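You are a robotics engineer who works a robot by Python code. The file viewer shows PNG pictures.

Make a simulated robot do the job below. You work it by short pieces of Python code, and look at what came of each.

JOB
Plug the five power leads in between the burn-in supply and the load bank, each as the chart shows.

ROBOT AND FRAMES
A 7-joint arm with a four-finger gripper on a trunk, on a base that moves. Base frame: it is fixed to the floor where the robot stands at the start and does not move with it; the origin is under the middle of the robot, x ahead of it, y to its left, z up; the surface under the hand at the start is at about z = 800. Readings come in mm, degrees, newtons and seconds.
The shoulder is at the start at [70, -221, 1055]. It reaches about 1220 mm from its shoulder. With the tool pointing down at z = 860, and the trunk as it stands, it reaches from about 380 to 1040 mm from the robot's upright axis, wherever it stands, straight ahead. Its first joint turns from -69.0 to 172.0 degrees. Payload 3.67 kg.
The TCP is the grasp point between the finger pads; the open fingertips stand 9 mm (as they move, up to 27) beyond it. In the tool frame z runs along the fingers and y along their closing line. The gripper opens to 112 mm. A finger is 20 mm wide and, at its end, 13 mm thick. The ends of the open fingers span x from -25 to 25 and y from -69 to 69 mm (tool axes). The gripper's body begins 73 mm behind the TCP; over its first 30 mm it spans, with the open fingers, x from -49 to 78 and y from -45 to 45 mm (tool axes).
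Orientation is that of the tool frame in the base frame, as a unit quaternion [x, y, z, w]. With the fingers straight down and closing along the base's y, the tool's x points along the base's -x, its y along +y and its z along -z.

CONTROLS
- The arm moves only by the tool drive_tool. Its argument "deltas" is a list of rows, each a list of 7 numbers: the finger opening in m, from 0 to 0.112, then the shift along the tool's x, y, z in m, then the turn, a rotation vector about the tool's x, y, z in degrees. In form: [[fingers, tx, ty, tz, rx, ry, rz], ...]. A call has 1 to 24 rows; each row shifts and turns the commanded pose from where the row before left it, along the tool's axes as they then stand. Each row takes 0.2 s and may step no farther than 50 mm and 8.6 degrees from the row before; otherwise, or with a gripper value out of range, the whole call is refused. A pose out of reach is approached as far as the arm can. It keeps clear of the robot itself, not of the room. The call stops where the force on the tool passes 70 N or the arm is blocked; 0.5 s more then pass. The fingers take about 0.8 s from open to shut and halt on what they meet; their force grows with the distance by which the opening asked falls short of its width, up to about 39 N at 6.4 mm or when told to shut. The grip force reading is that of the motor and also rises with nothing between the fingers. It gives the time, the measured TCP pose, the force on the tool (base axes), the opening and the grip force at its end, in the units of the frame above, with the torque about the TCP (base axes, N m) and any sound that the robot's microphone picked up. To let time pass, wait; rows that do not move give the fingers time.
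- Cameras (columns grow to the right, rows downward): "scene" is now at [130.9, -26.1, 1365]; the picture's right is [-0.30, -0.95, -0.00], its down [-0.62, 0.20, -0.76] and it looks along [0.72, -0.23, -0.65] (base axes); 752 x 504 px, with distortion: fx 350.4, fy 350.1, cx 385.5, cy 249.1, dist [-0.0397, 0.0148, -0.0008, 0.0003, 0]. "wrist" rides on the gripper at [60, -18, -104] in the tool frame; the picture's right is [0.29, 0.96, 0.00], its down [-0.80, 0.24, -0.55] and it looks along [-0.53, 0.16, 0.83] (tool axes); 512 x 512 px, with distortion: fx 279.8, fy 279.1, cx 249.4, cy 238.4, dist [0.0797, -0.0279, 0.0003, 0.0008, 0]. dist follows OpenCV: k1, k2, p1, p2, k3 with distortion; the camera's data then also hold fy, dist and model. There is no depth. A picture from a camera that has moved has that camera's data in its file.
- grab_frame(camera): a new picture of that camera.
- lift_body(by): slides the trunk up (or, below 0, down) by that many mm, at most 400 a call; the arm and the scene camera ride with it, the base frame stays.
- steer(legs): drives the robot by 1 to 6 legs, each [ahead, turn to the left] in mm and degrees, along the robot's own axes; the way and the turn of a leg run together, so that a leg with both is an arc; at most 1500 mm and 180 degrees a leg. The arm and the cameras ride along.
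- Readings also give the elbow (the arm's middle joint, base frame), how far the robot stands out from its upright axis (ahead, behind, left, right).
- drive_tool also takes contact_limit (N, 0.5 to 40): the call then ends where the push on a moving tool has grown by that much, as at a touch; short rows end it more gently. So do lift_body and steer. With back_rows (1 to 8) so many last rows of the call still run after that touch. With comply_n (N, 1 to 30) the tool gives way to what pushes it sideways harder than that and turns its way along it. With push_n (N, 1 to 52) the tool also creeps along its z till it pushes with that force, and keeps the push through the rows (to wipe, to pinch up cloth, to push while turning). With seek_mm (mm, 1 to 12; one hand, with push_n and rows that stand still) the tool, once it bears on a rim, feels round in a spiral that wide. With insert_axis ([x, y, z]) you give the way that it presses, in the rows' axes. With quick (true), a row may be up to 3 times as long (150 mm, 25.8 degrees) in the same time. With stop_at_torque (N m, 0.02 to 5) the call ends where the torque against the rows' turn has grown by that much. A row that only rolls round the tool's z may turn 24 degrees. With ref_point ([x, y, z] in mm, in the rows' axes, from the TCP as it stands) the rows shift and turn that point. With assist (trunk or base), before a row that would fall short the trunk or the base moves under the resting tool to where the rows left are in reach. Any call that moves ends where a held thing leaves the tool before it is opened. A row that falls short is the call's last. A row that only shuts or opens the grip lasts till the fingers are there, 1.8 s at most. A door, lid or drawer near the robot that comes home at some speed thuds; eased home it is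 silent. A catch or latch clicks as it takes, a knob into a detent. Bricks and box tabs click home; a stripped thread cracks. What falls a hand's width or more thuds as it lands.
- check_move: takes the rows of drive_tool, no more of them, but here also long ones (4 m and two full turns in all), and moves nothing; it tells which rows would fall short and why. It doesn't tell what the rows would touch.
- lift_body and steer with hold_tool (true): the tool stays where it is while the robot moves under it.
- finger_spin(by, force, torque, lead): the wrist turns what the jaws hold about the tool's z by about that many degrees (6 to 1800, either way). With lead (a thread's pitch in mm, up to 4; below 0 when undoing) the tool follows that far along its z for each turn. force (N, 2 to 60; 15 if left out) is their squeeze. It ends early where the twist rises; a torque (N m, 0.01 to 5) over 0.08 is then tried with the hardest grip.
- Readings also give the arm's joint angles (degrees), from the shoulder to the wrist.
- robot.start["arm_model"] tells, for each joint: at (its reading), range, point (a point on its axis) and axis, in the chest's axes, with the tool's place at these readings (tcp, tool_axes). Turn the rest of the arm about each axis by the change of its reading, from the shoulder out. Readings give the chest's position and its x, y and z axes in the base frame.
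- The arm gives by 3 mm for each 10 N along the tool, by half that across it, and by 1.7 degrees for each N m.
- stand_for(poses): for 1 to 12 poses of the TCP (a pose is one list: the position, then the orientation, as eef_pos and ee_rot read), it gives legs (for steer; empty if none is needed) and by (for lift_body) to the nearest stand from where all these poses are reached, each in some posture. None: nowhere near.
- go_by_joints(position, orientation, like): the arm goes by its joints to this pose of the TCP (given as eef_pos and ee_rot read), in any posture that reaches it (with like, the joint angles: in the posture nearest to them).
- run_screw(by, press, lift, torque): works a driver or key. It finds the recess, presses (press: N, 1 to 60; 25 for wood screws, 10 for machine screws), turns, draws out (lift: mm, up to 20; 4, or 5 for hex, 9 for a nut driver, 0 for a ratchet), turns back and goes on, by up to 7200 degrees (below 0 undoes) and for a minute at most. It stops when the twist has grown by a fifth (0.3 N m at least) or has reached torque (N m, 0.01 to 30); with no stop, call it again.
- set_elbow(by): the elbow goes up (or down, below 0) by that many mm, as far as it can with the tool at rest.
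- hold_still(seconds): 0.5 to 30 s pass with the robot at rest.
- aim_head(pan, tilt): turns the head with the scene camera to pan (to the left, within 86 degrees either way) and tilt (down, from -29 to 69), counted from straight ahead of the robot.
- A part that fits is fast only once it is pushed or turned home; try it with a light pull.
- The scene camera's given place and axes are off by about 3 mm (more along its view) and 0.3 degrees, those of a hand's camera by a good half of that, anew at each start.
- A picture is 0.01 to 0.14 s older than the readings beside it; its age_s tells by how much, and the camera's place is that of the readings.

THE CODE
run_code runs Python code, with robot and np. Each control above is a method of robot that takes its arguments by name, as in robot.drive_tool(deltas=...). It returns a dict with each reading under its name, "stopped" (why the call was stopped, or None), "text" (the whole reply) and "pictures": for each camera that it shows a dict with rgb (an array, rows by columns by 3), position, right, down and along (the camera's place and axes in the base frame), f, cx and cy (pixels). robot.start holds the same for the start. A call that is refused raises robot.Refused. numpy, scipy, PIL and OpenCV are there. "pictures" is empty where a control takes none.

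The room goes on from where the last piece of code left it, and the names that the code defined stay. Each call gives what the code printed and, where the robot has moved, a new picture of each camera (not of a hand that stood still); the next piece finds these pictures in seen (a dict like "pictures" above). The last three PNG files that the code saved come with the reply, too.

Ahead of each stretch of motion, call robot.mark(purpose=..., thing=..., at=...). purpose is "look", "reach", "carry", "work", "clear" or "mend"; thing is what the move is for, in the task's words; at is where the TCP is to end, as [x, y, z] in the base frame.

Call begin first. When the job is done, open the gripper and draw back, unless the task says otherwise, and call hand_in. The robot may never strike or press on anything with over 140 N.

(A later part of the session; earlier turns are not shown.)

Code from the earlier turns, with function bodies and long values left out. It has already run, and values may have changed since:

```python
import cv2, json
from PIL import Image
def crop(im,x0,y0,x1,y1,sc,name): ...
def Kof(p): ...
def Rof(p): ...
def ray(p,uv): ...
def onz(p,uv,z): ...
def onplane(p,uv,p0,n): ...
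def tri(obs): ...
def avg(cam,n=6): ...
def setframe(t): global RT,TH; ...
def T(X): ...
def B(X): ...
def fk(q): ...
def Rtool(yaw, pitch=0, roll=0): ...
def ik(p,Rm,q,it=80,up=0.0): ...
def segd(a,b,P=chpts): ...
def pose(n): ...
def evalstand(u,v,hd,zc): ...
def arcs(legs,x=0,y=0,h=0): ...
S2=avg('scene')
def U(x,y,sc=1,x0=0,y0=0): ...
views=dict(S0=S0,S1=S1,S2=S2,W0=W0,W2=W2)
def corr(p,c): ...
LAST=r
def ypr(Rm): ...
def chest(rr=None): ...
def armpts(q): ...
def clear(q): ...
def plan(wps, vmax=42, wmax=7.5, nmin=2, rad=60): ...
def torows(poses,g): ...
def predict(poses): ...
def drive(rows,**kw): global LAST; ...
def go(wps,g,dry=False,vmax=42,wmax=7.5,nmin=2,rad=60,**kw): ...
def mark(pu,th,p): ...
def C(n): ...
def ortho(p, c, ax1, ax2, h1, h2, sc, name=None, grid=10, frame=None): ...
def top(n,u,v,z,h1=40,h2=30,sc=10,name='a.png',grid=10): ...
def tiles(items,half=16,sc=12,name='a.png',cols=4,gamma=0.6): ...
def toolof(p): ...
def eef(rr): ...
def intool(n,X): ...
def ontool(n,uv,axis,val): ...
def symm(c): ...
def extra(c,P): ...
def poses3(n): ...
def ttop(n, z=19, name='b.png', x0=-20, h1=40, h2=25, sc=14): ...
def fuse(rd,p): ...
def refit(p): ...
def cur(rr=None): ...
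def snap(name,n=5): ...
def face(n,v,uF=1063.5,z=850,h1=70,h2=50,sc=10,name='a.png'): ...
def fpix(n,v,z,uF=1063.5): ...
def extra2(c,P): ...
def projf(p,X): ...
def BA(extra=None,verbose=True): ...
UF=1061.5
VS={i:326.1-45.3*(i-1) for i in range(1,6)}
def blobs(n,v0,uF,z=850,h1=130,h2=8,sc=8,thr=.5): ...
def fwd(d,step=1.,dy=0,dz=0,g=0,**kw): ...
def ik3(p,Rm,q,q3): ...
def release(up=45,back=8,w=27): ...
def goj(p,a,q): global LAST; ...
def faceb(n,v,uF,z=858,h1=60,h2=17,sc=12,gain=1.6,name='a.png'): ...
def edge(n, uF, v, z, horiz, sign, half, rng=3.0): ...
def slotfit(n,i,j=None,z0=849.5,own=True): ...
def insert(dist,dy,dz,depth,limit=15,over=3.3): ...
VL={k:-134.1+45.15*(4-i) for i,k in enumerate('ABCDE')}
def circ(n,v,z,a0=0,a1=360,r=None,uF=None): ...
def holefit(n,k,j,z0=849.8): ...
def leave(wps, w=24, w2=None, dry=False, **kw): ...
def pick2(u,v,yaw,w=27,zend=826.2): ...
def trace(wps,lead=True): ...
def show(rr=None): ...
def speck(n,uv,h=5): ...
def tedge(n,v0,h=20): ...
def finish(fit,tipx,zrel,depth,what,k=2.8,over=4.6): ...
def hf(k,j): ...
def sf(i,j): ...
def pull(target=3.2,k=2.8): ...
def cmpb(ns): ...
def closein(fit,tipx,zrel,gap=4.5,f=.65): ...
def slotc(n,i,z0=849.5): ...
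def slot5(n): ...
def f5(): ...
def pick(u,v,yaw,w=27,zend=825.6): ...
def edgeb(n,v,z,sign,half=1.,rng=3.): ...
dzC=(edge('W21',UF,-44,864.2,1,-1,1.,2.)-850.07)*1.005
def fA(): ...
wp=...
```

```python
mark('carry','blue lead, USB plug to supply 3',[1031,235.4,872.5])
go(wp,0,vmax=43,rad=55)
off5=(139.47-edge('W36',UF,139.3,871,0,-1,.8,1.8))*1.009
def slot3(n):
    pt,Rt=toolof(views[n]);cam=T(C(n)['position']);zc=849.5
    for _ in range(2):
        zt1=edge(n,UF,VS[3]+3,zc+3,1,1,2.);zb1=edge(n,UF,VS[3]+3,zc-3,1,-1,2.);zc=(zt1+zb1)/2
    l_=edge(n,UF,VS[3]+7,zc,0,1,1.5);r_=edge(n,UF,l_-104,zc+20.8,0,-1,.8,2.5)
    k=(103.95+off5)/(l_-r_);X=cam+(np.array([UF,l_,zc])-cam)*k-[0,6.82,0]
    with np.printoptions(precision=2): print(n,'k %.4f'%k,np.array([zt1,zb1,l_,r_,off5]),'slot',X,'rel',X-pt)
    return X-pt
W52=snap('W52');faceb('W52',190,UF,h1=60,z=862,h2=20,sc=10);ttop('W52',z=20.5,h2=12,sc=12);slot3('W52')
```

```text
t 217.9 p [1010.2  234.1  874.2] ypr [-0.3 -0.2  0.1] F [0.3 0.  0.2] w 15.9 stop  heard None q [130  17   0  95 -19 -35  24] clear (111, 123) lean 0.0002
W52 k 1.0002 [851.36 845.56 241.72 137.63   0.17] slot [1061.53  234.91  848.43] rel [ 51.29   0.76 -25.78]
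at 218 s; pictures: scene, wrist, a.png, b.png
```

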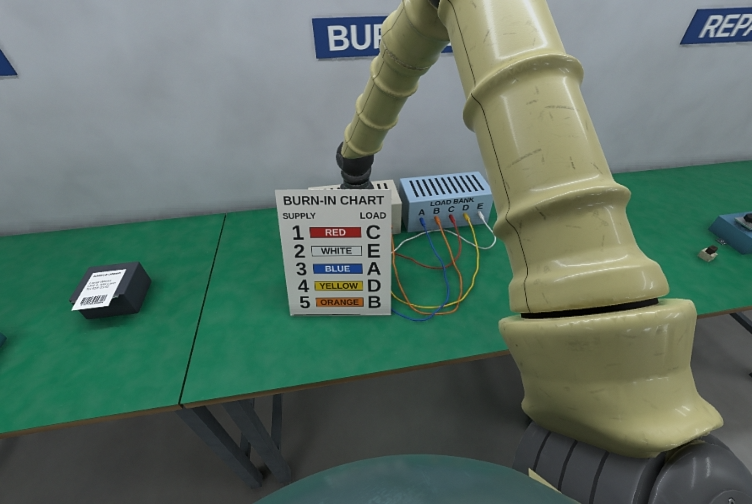

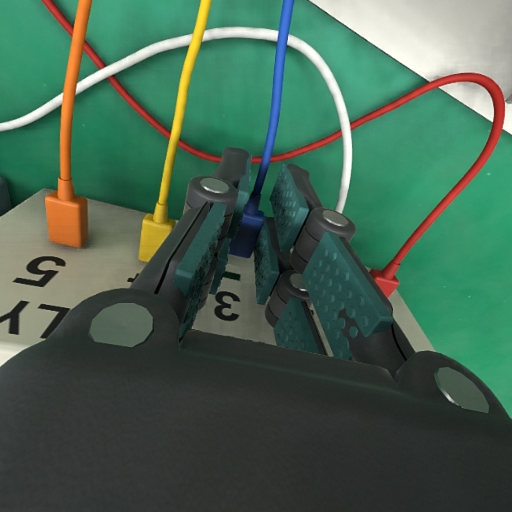

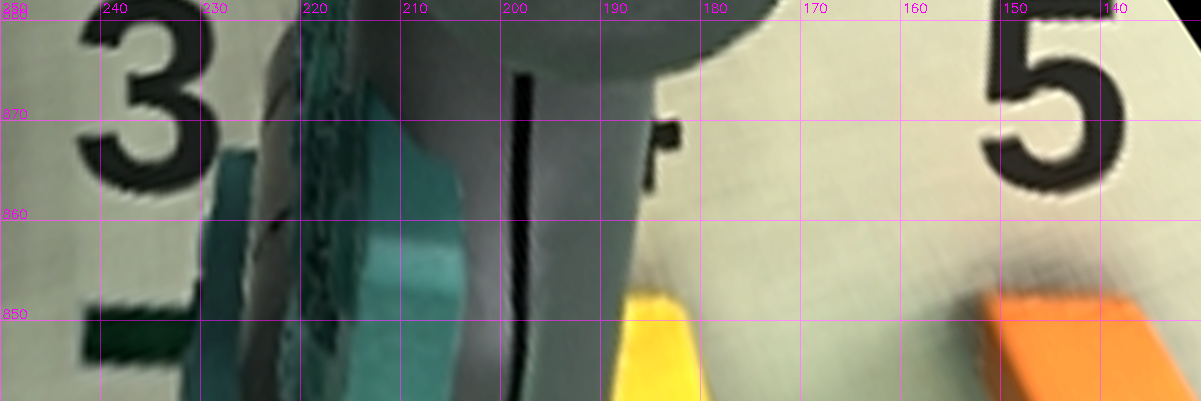

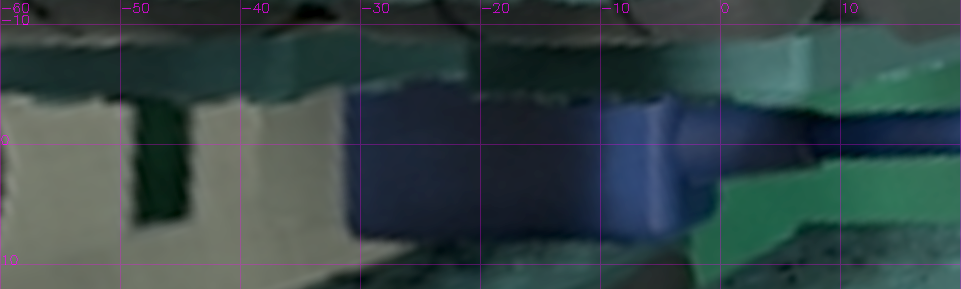

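```python
def f3(): n='W%d'%(100+len(views));snap(n);return slot3(n)
closein(f3,38.4,23.8,gap=5.2,f=.8)
finish(f3,38.4,23.8,8.6,'blue lead, USB plug into supply 3',over=4.4,k=2.7)
W53=snap('W53');ttop('W53',z=20.5,h2=12,sc=12)
```

```text
W170 k 1.0002 [851.36 845.56 241.72 137.63   0.17] slot [1061.53  234.91  848.43] rel [ 51.28   0.77 -25.78]
t 218.8 p [1018.2  234.3  871.6] ypr [-0.3 -0.2  0.1] F [ 0.2 -0.3  0.1] w 15.9 stop  heard None q [129  18   0  94 -19 -36  24] clear (116, 131) lean 0.0004
W171 k 1.0106 [852.13 846.47 242.45 139.42   0.17] slot [1062.62  235.92  847.95] rel [ 44.42   1.58 -23.69]
err [ 5.9  1.7 -0. ]
t 220.4 p [1021.1  235.7  871.5] ypr [-0.3 -0.1  0. ] F [ 0.   0.  -0.9] w 15.9 stop stopped in row 5: the force on the tool changed by as much as was aske heard None q [129  18   0  93 -19 -36  23] clear (118, 133) lean 0.0005
at 220 s; pictures: scene, wrist, b.png
```

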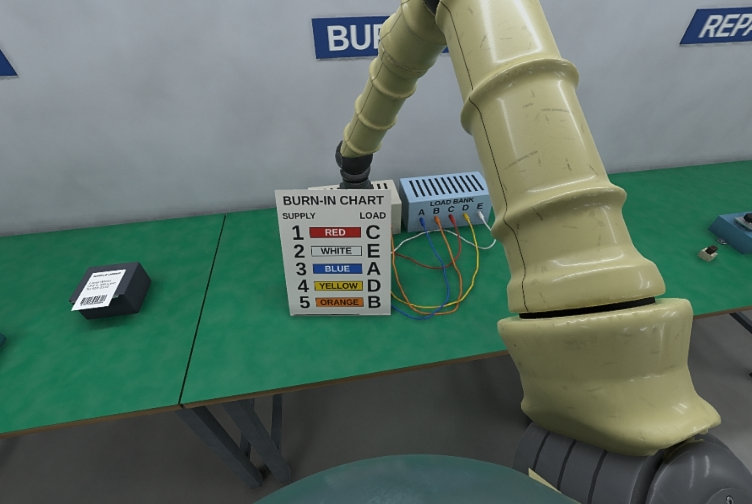

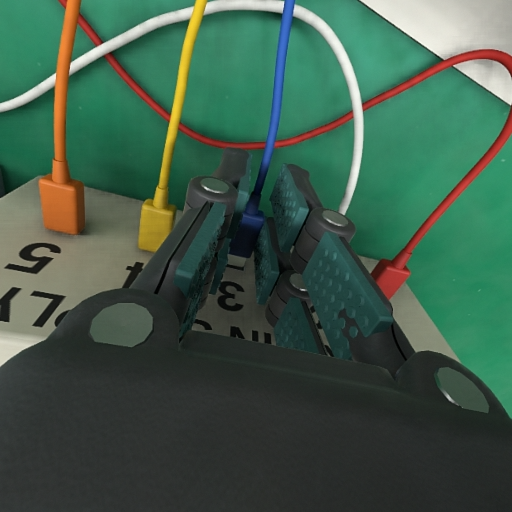

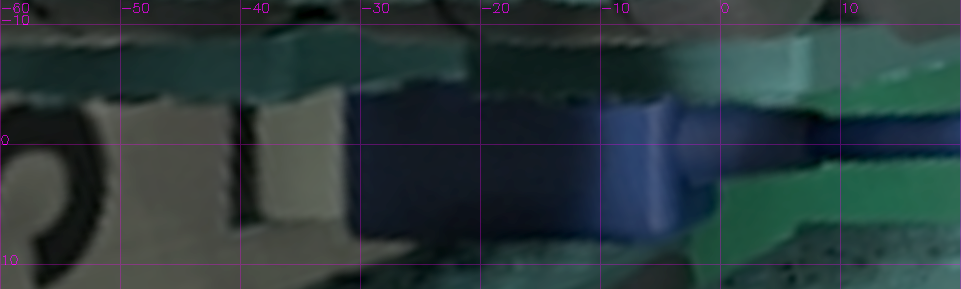

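```python
def rimfit(n):
    pt,Rt=toolof(views[n]);cam=T(C(n)['position'])
    zt1=edge(n,UF,VS[3]+3,852,1,1,2.,2.);l_=edge(n,UF,VS[3]+7,zt1-1.1,0,1,.4);r_=edge(n,UF,l_-104,zt1+17.9,0,-1,.8,2.5)
    k=(103.95+off5)/(l_-r_);X=cam+(np.array([UF,l_,zt1-2.88])-cam)*k-[0,6.82,0]
    with np.printoptions(precision=2): print(k,X,X-pt,(X-pt)@Rt)
rimfit('W53')
ims=[]
for n in ('W9','W10','W52','W53'):
    ttop(n,z=20.5,x0=-22,h1=32,h2=9,sc=16);ims.append(np.array(Image.open('b.png'))[60:])
Image.fromarray(np.clip(np.vstack(ims)*1.5,0,255).astype(np.uint8)).save('b.png')
```

```text
1.008249833657119 [1062.35  235.95  847.79] [ 41.28   0.27 -23.75] [-41.23   0.47  23.84]
at 220 s; pictures: b.png
```

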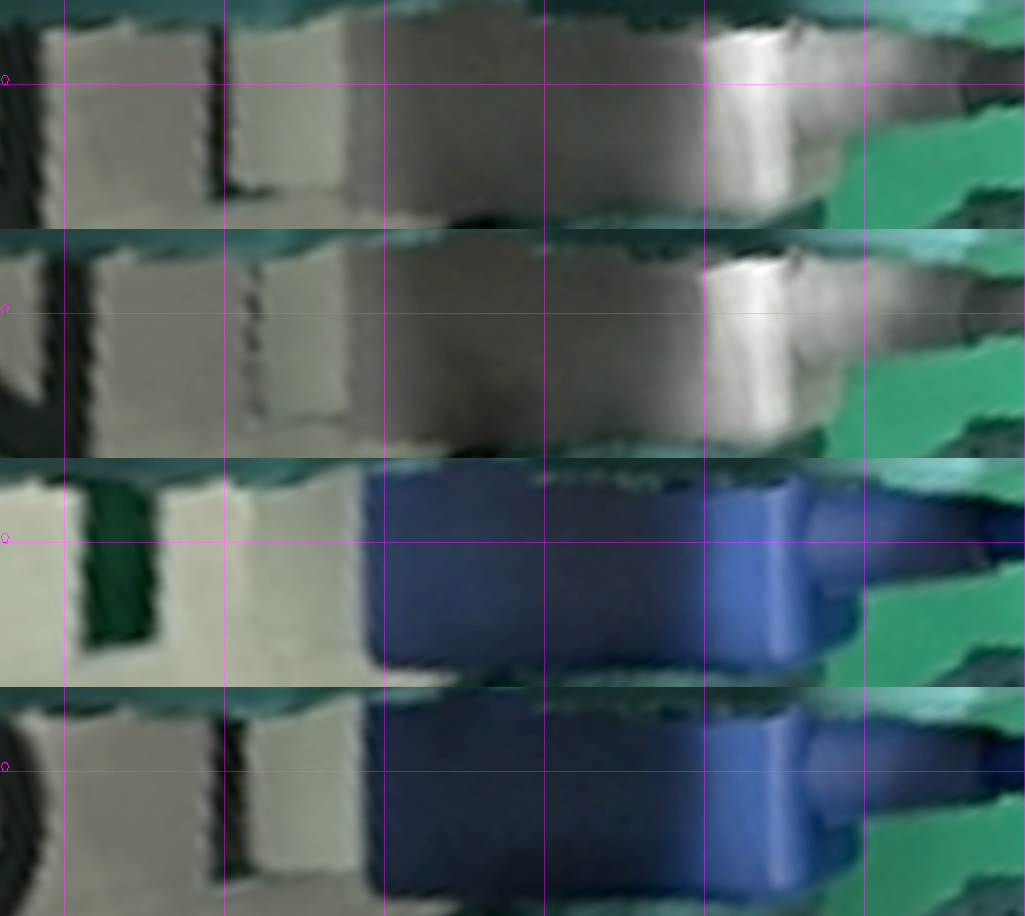

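```python
mark('work','blue lead, USB plug into supply 3',[1031,235.9,872.3])
rows=[[0,0,.0002,-.0007,0,0,0],[0,-.0004,0,0,0,0,0],[0,-.0006,0,0,0,0,0],[0,-.0006,0,0,0,0,0]]+[[0,-.001,0,0,0,0,0]]*13
drive(rows,contact_limit=15)
if LAST.get('heard')=='snap':
    mark('work','blue lead, light pull on the USB plug',cur()[0]);pull(3.2,2.7)
W54=snap('W54');ttop('W54',z=20.5,h2=12,sc=12)
```

```text
t 224.6 p [1031.1  236.1  872.7] ypr [-0.1  0.1 -0.1] F [-3.3  0.6  0.9] w 15.9 stop stopped in row 17: the force on the tool changed by as much as was ask heard snap q [128  18   0  91 -18 -38  23] clear (125, 143) lean 0.0002
t 225.6 p [1030.9  236.1  872.5] ypr [-0.2 -0.5 -0.1] F [ 4.1 -0.   1.2] w 15.9 stop  heard None q [129  17   0  92 -19 -37  23] clear (124, 141) lean 0.0006
pull [ 4.2 -0.5  0.2]
at 226 s; pictures: scene, wrist, b.png
```

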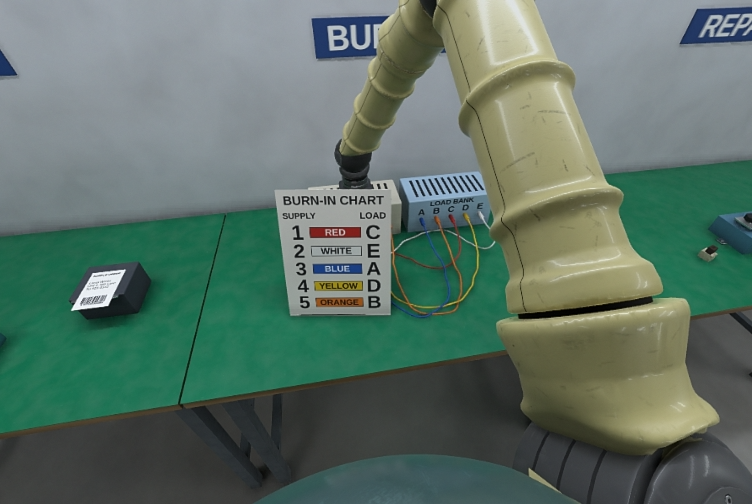

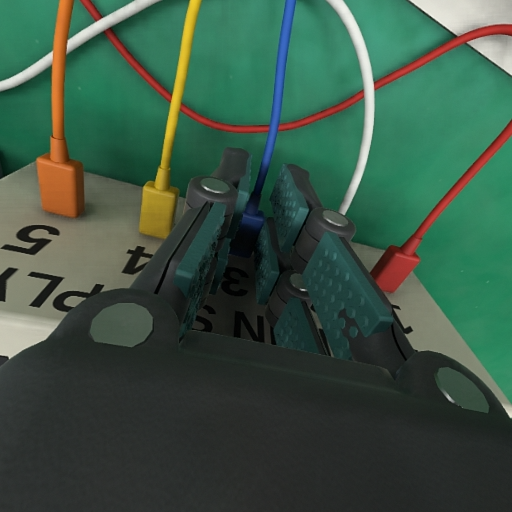

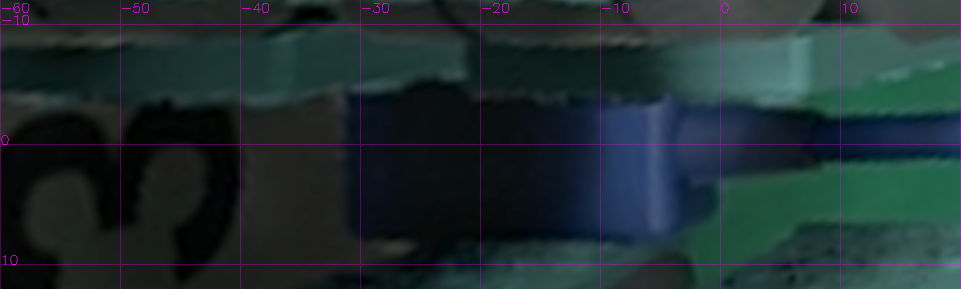

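```python
mark('clear','power leads',[860,0,1060])
wp=[([1015,190,965],(0,)),([998,125,985],(0,))]
leave(wp,w=27,dry=True,vmax=32)
leave(wp,w=27,w2=112,vmax=32)
W55=snap('W55');ortho(C('W55'),[1045,95,851],[0,-1,0],[-1,0,0],260,55,3,'a.png',grid=1000)
go([([950,45,1020],(0,)),([860,0,1060],(0,))],112,vmax=35)
W56=snap('W56');S56=snap('S56');ortho(C('W56'),[1045,95,851],[0,-1,0],[-1,0,0],260,55,3,'b.png',grid=1000)
a=cv2.resize(S2['rgb'][160:340,260:520],None,fx=3,fy=3,interpolation=cv2.INTER_CUBIC);b=cv2.resize(S56['rgb'][160:340,260:520],None,fx=3,fy=3,interpolation=cv2.INTER_CUBIC);Image.fromarray(np.hstack([a,b])).save('c.png')
```

```text
pred q [143.7  23.9  -7.1  98.8 -21.8 -42.9  17.5] min clear fore,hand,cam [129 132  79] rows 8
every row is in reach
t 228.9 p [997.6 125.2 985.6] ypr [-0.2  0.1  0.2] F [-0.3  1.1  0. ] w 111.8 stop  heard None q [144  24  -7  99 -21 -43  17] clear (180, 132) lean 0.0005
t 230.9 p [ 859.7   -0.3 1062.7] ypr [ 0.3 -0.1 -0.2] F [-0.3 -0.7  0.4] w 111.8 stop  heard None q [166  26 -23 116 -27 -43  12] clear (266, 176) lean 0.0004
at 231 s; pictures: scene, wrist, a.png, b.png, c.png
```

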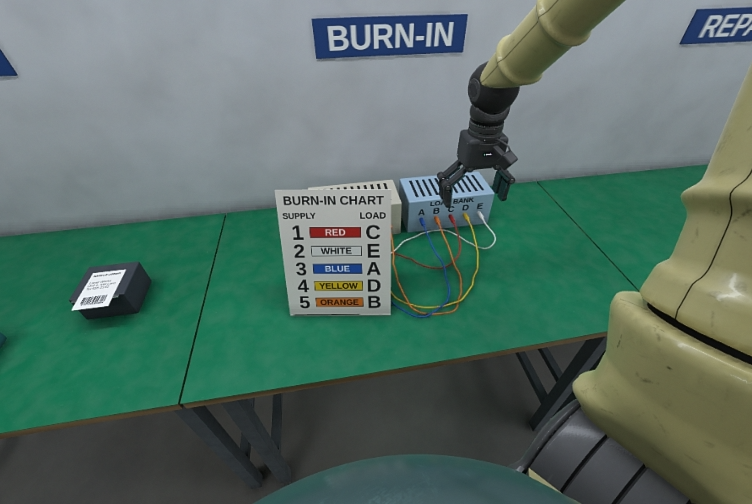

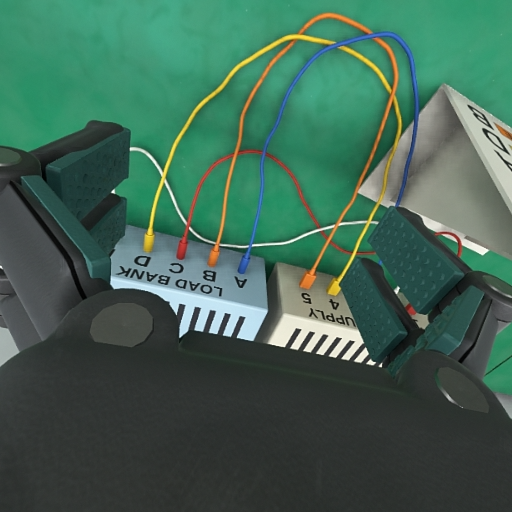

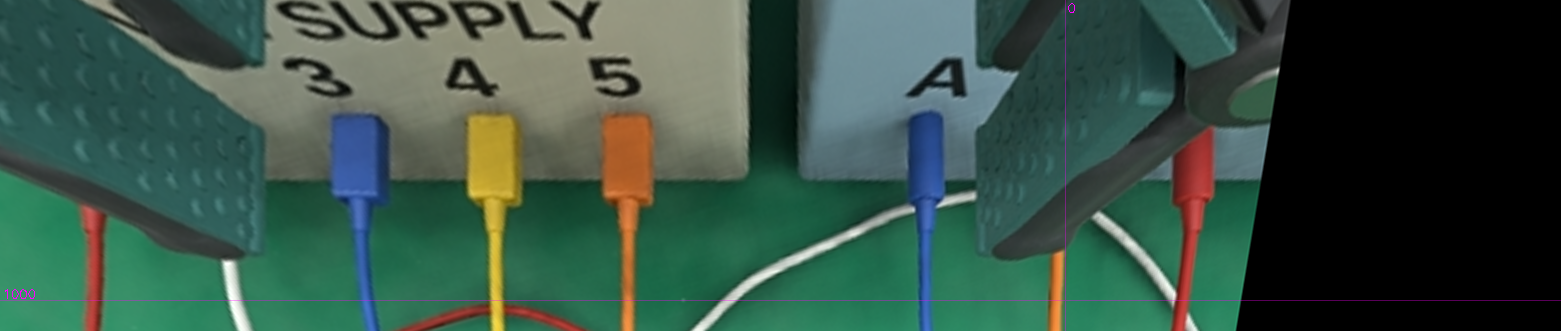

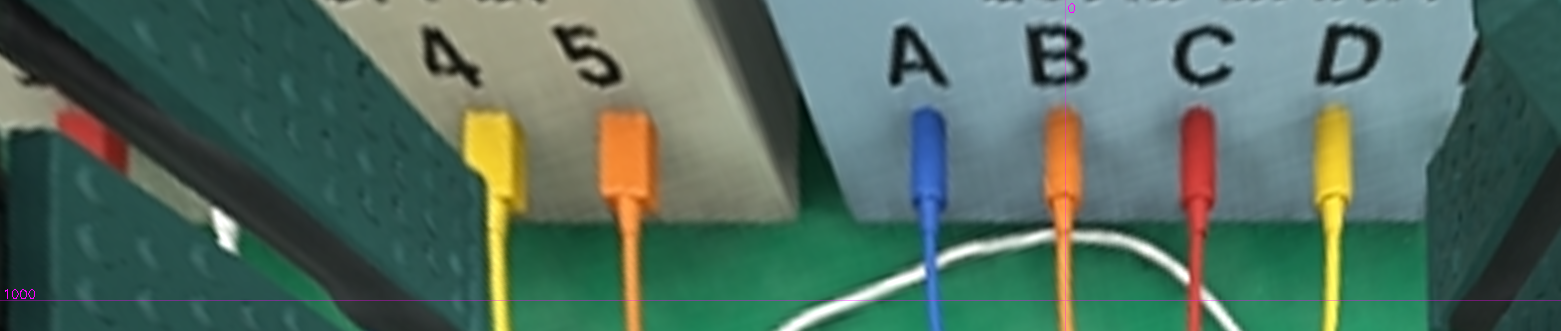

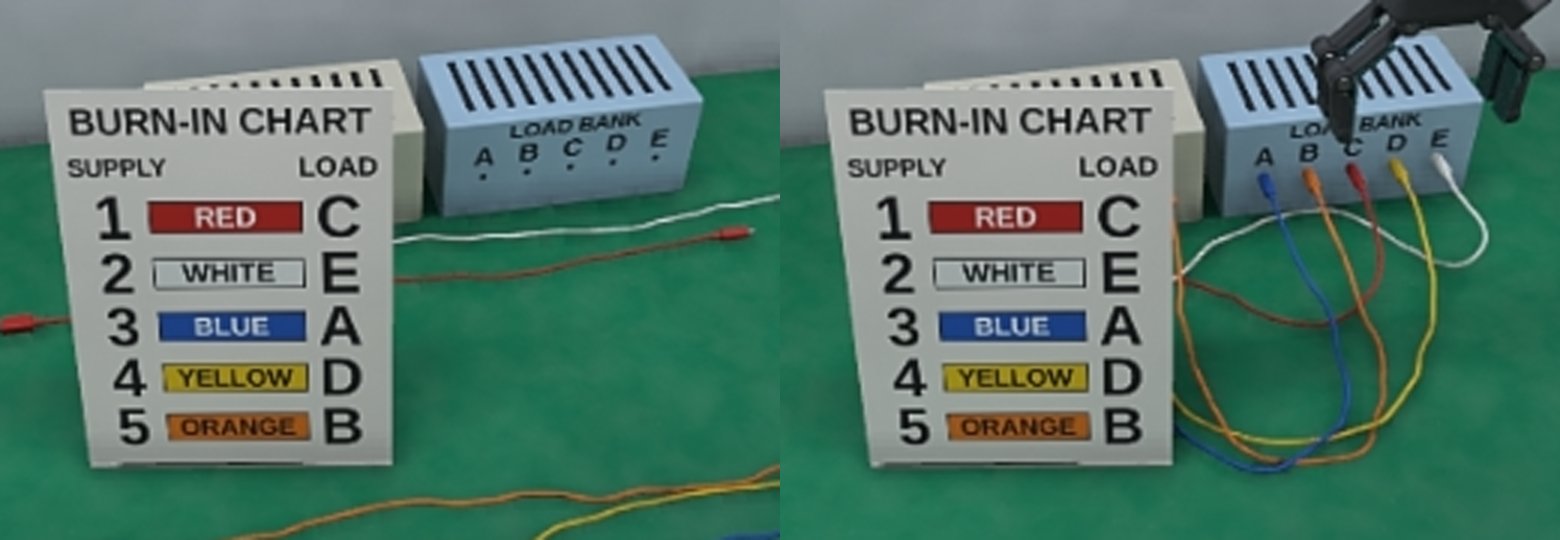

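Request:
hand_in()

```text
Handed in.
```

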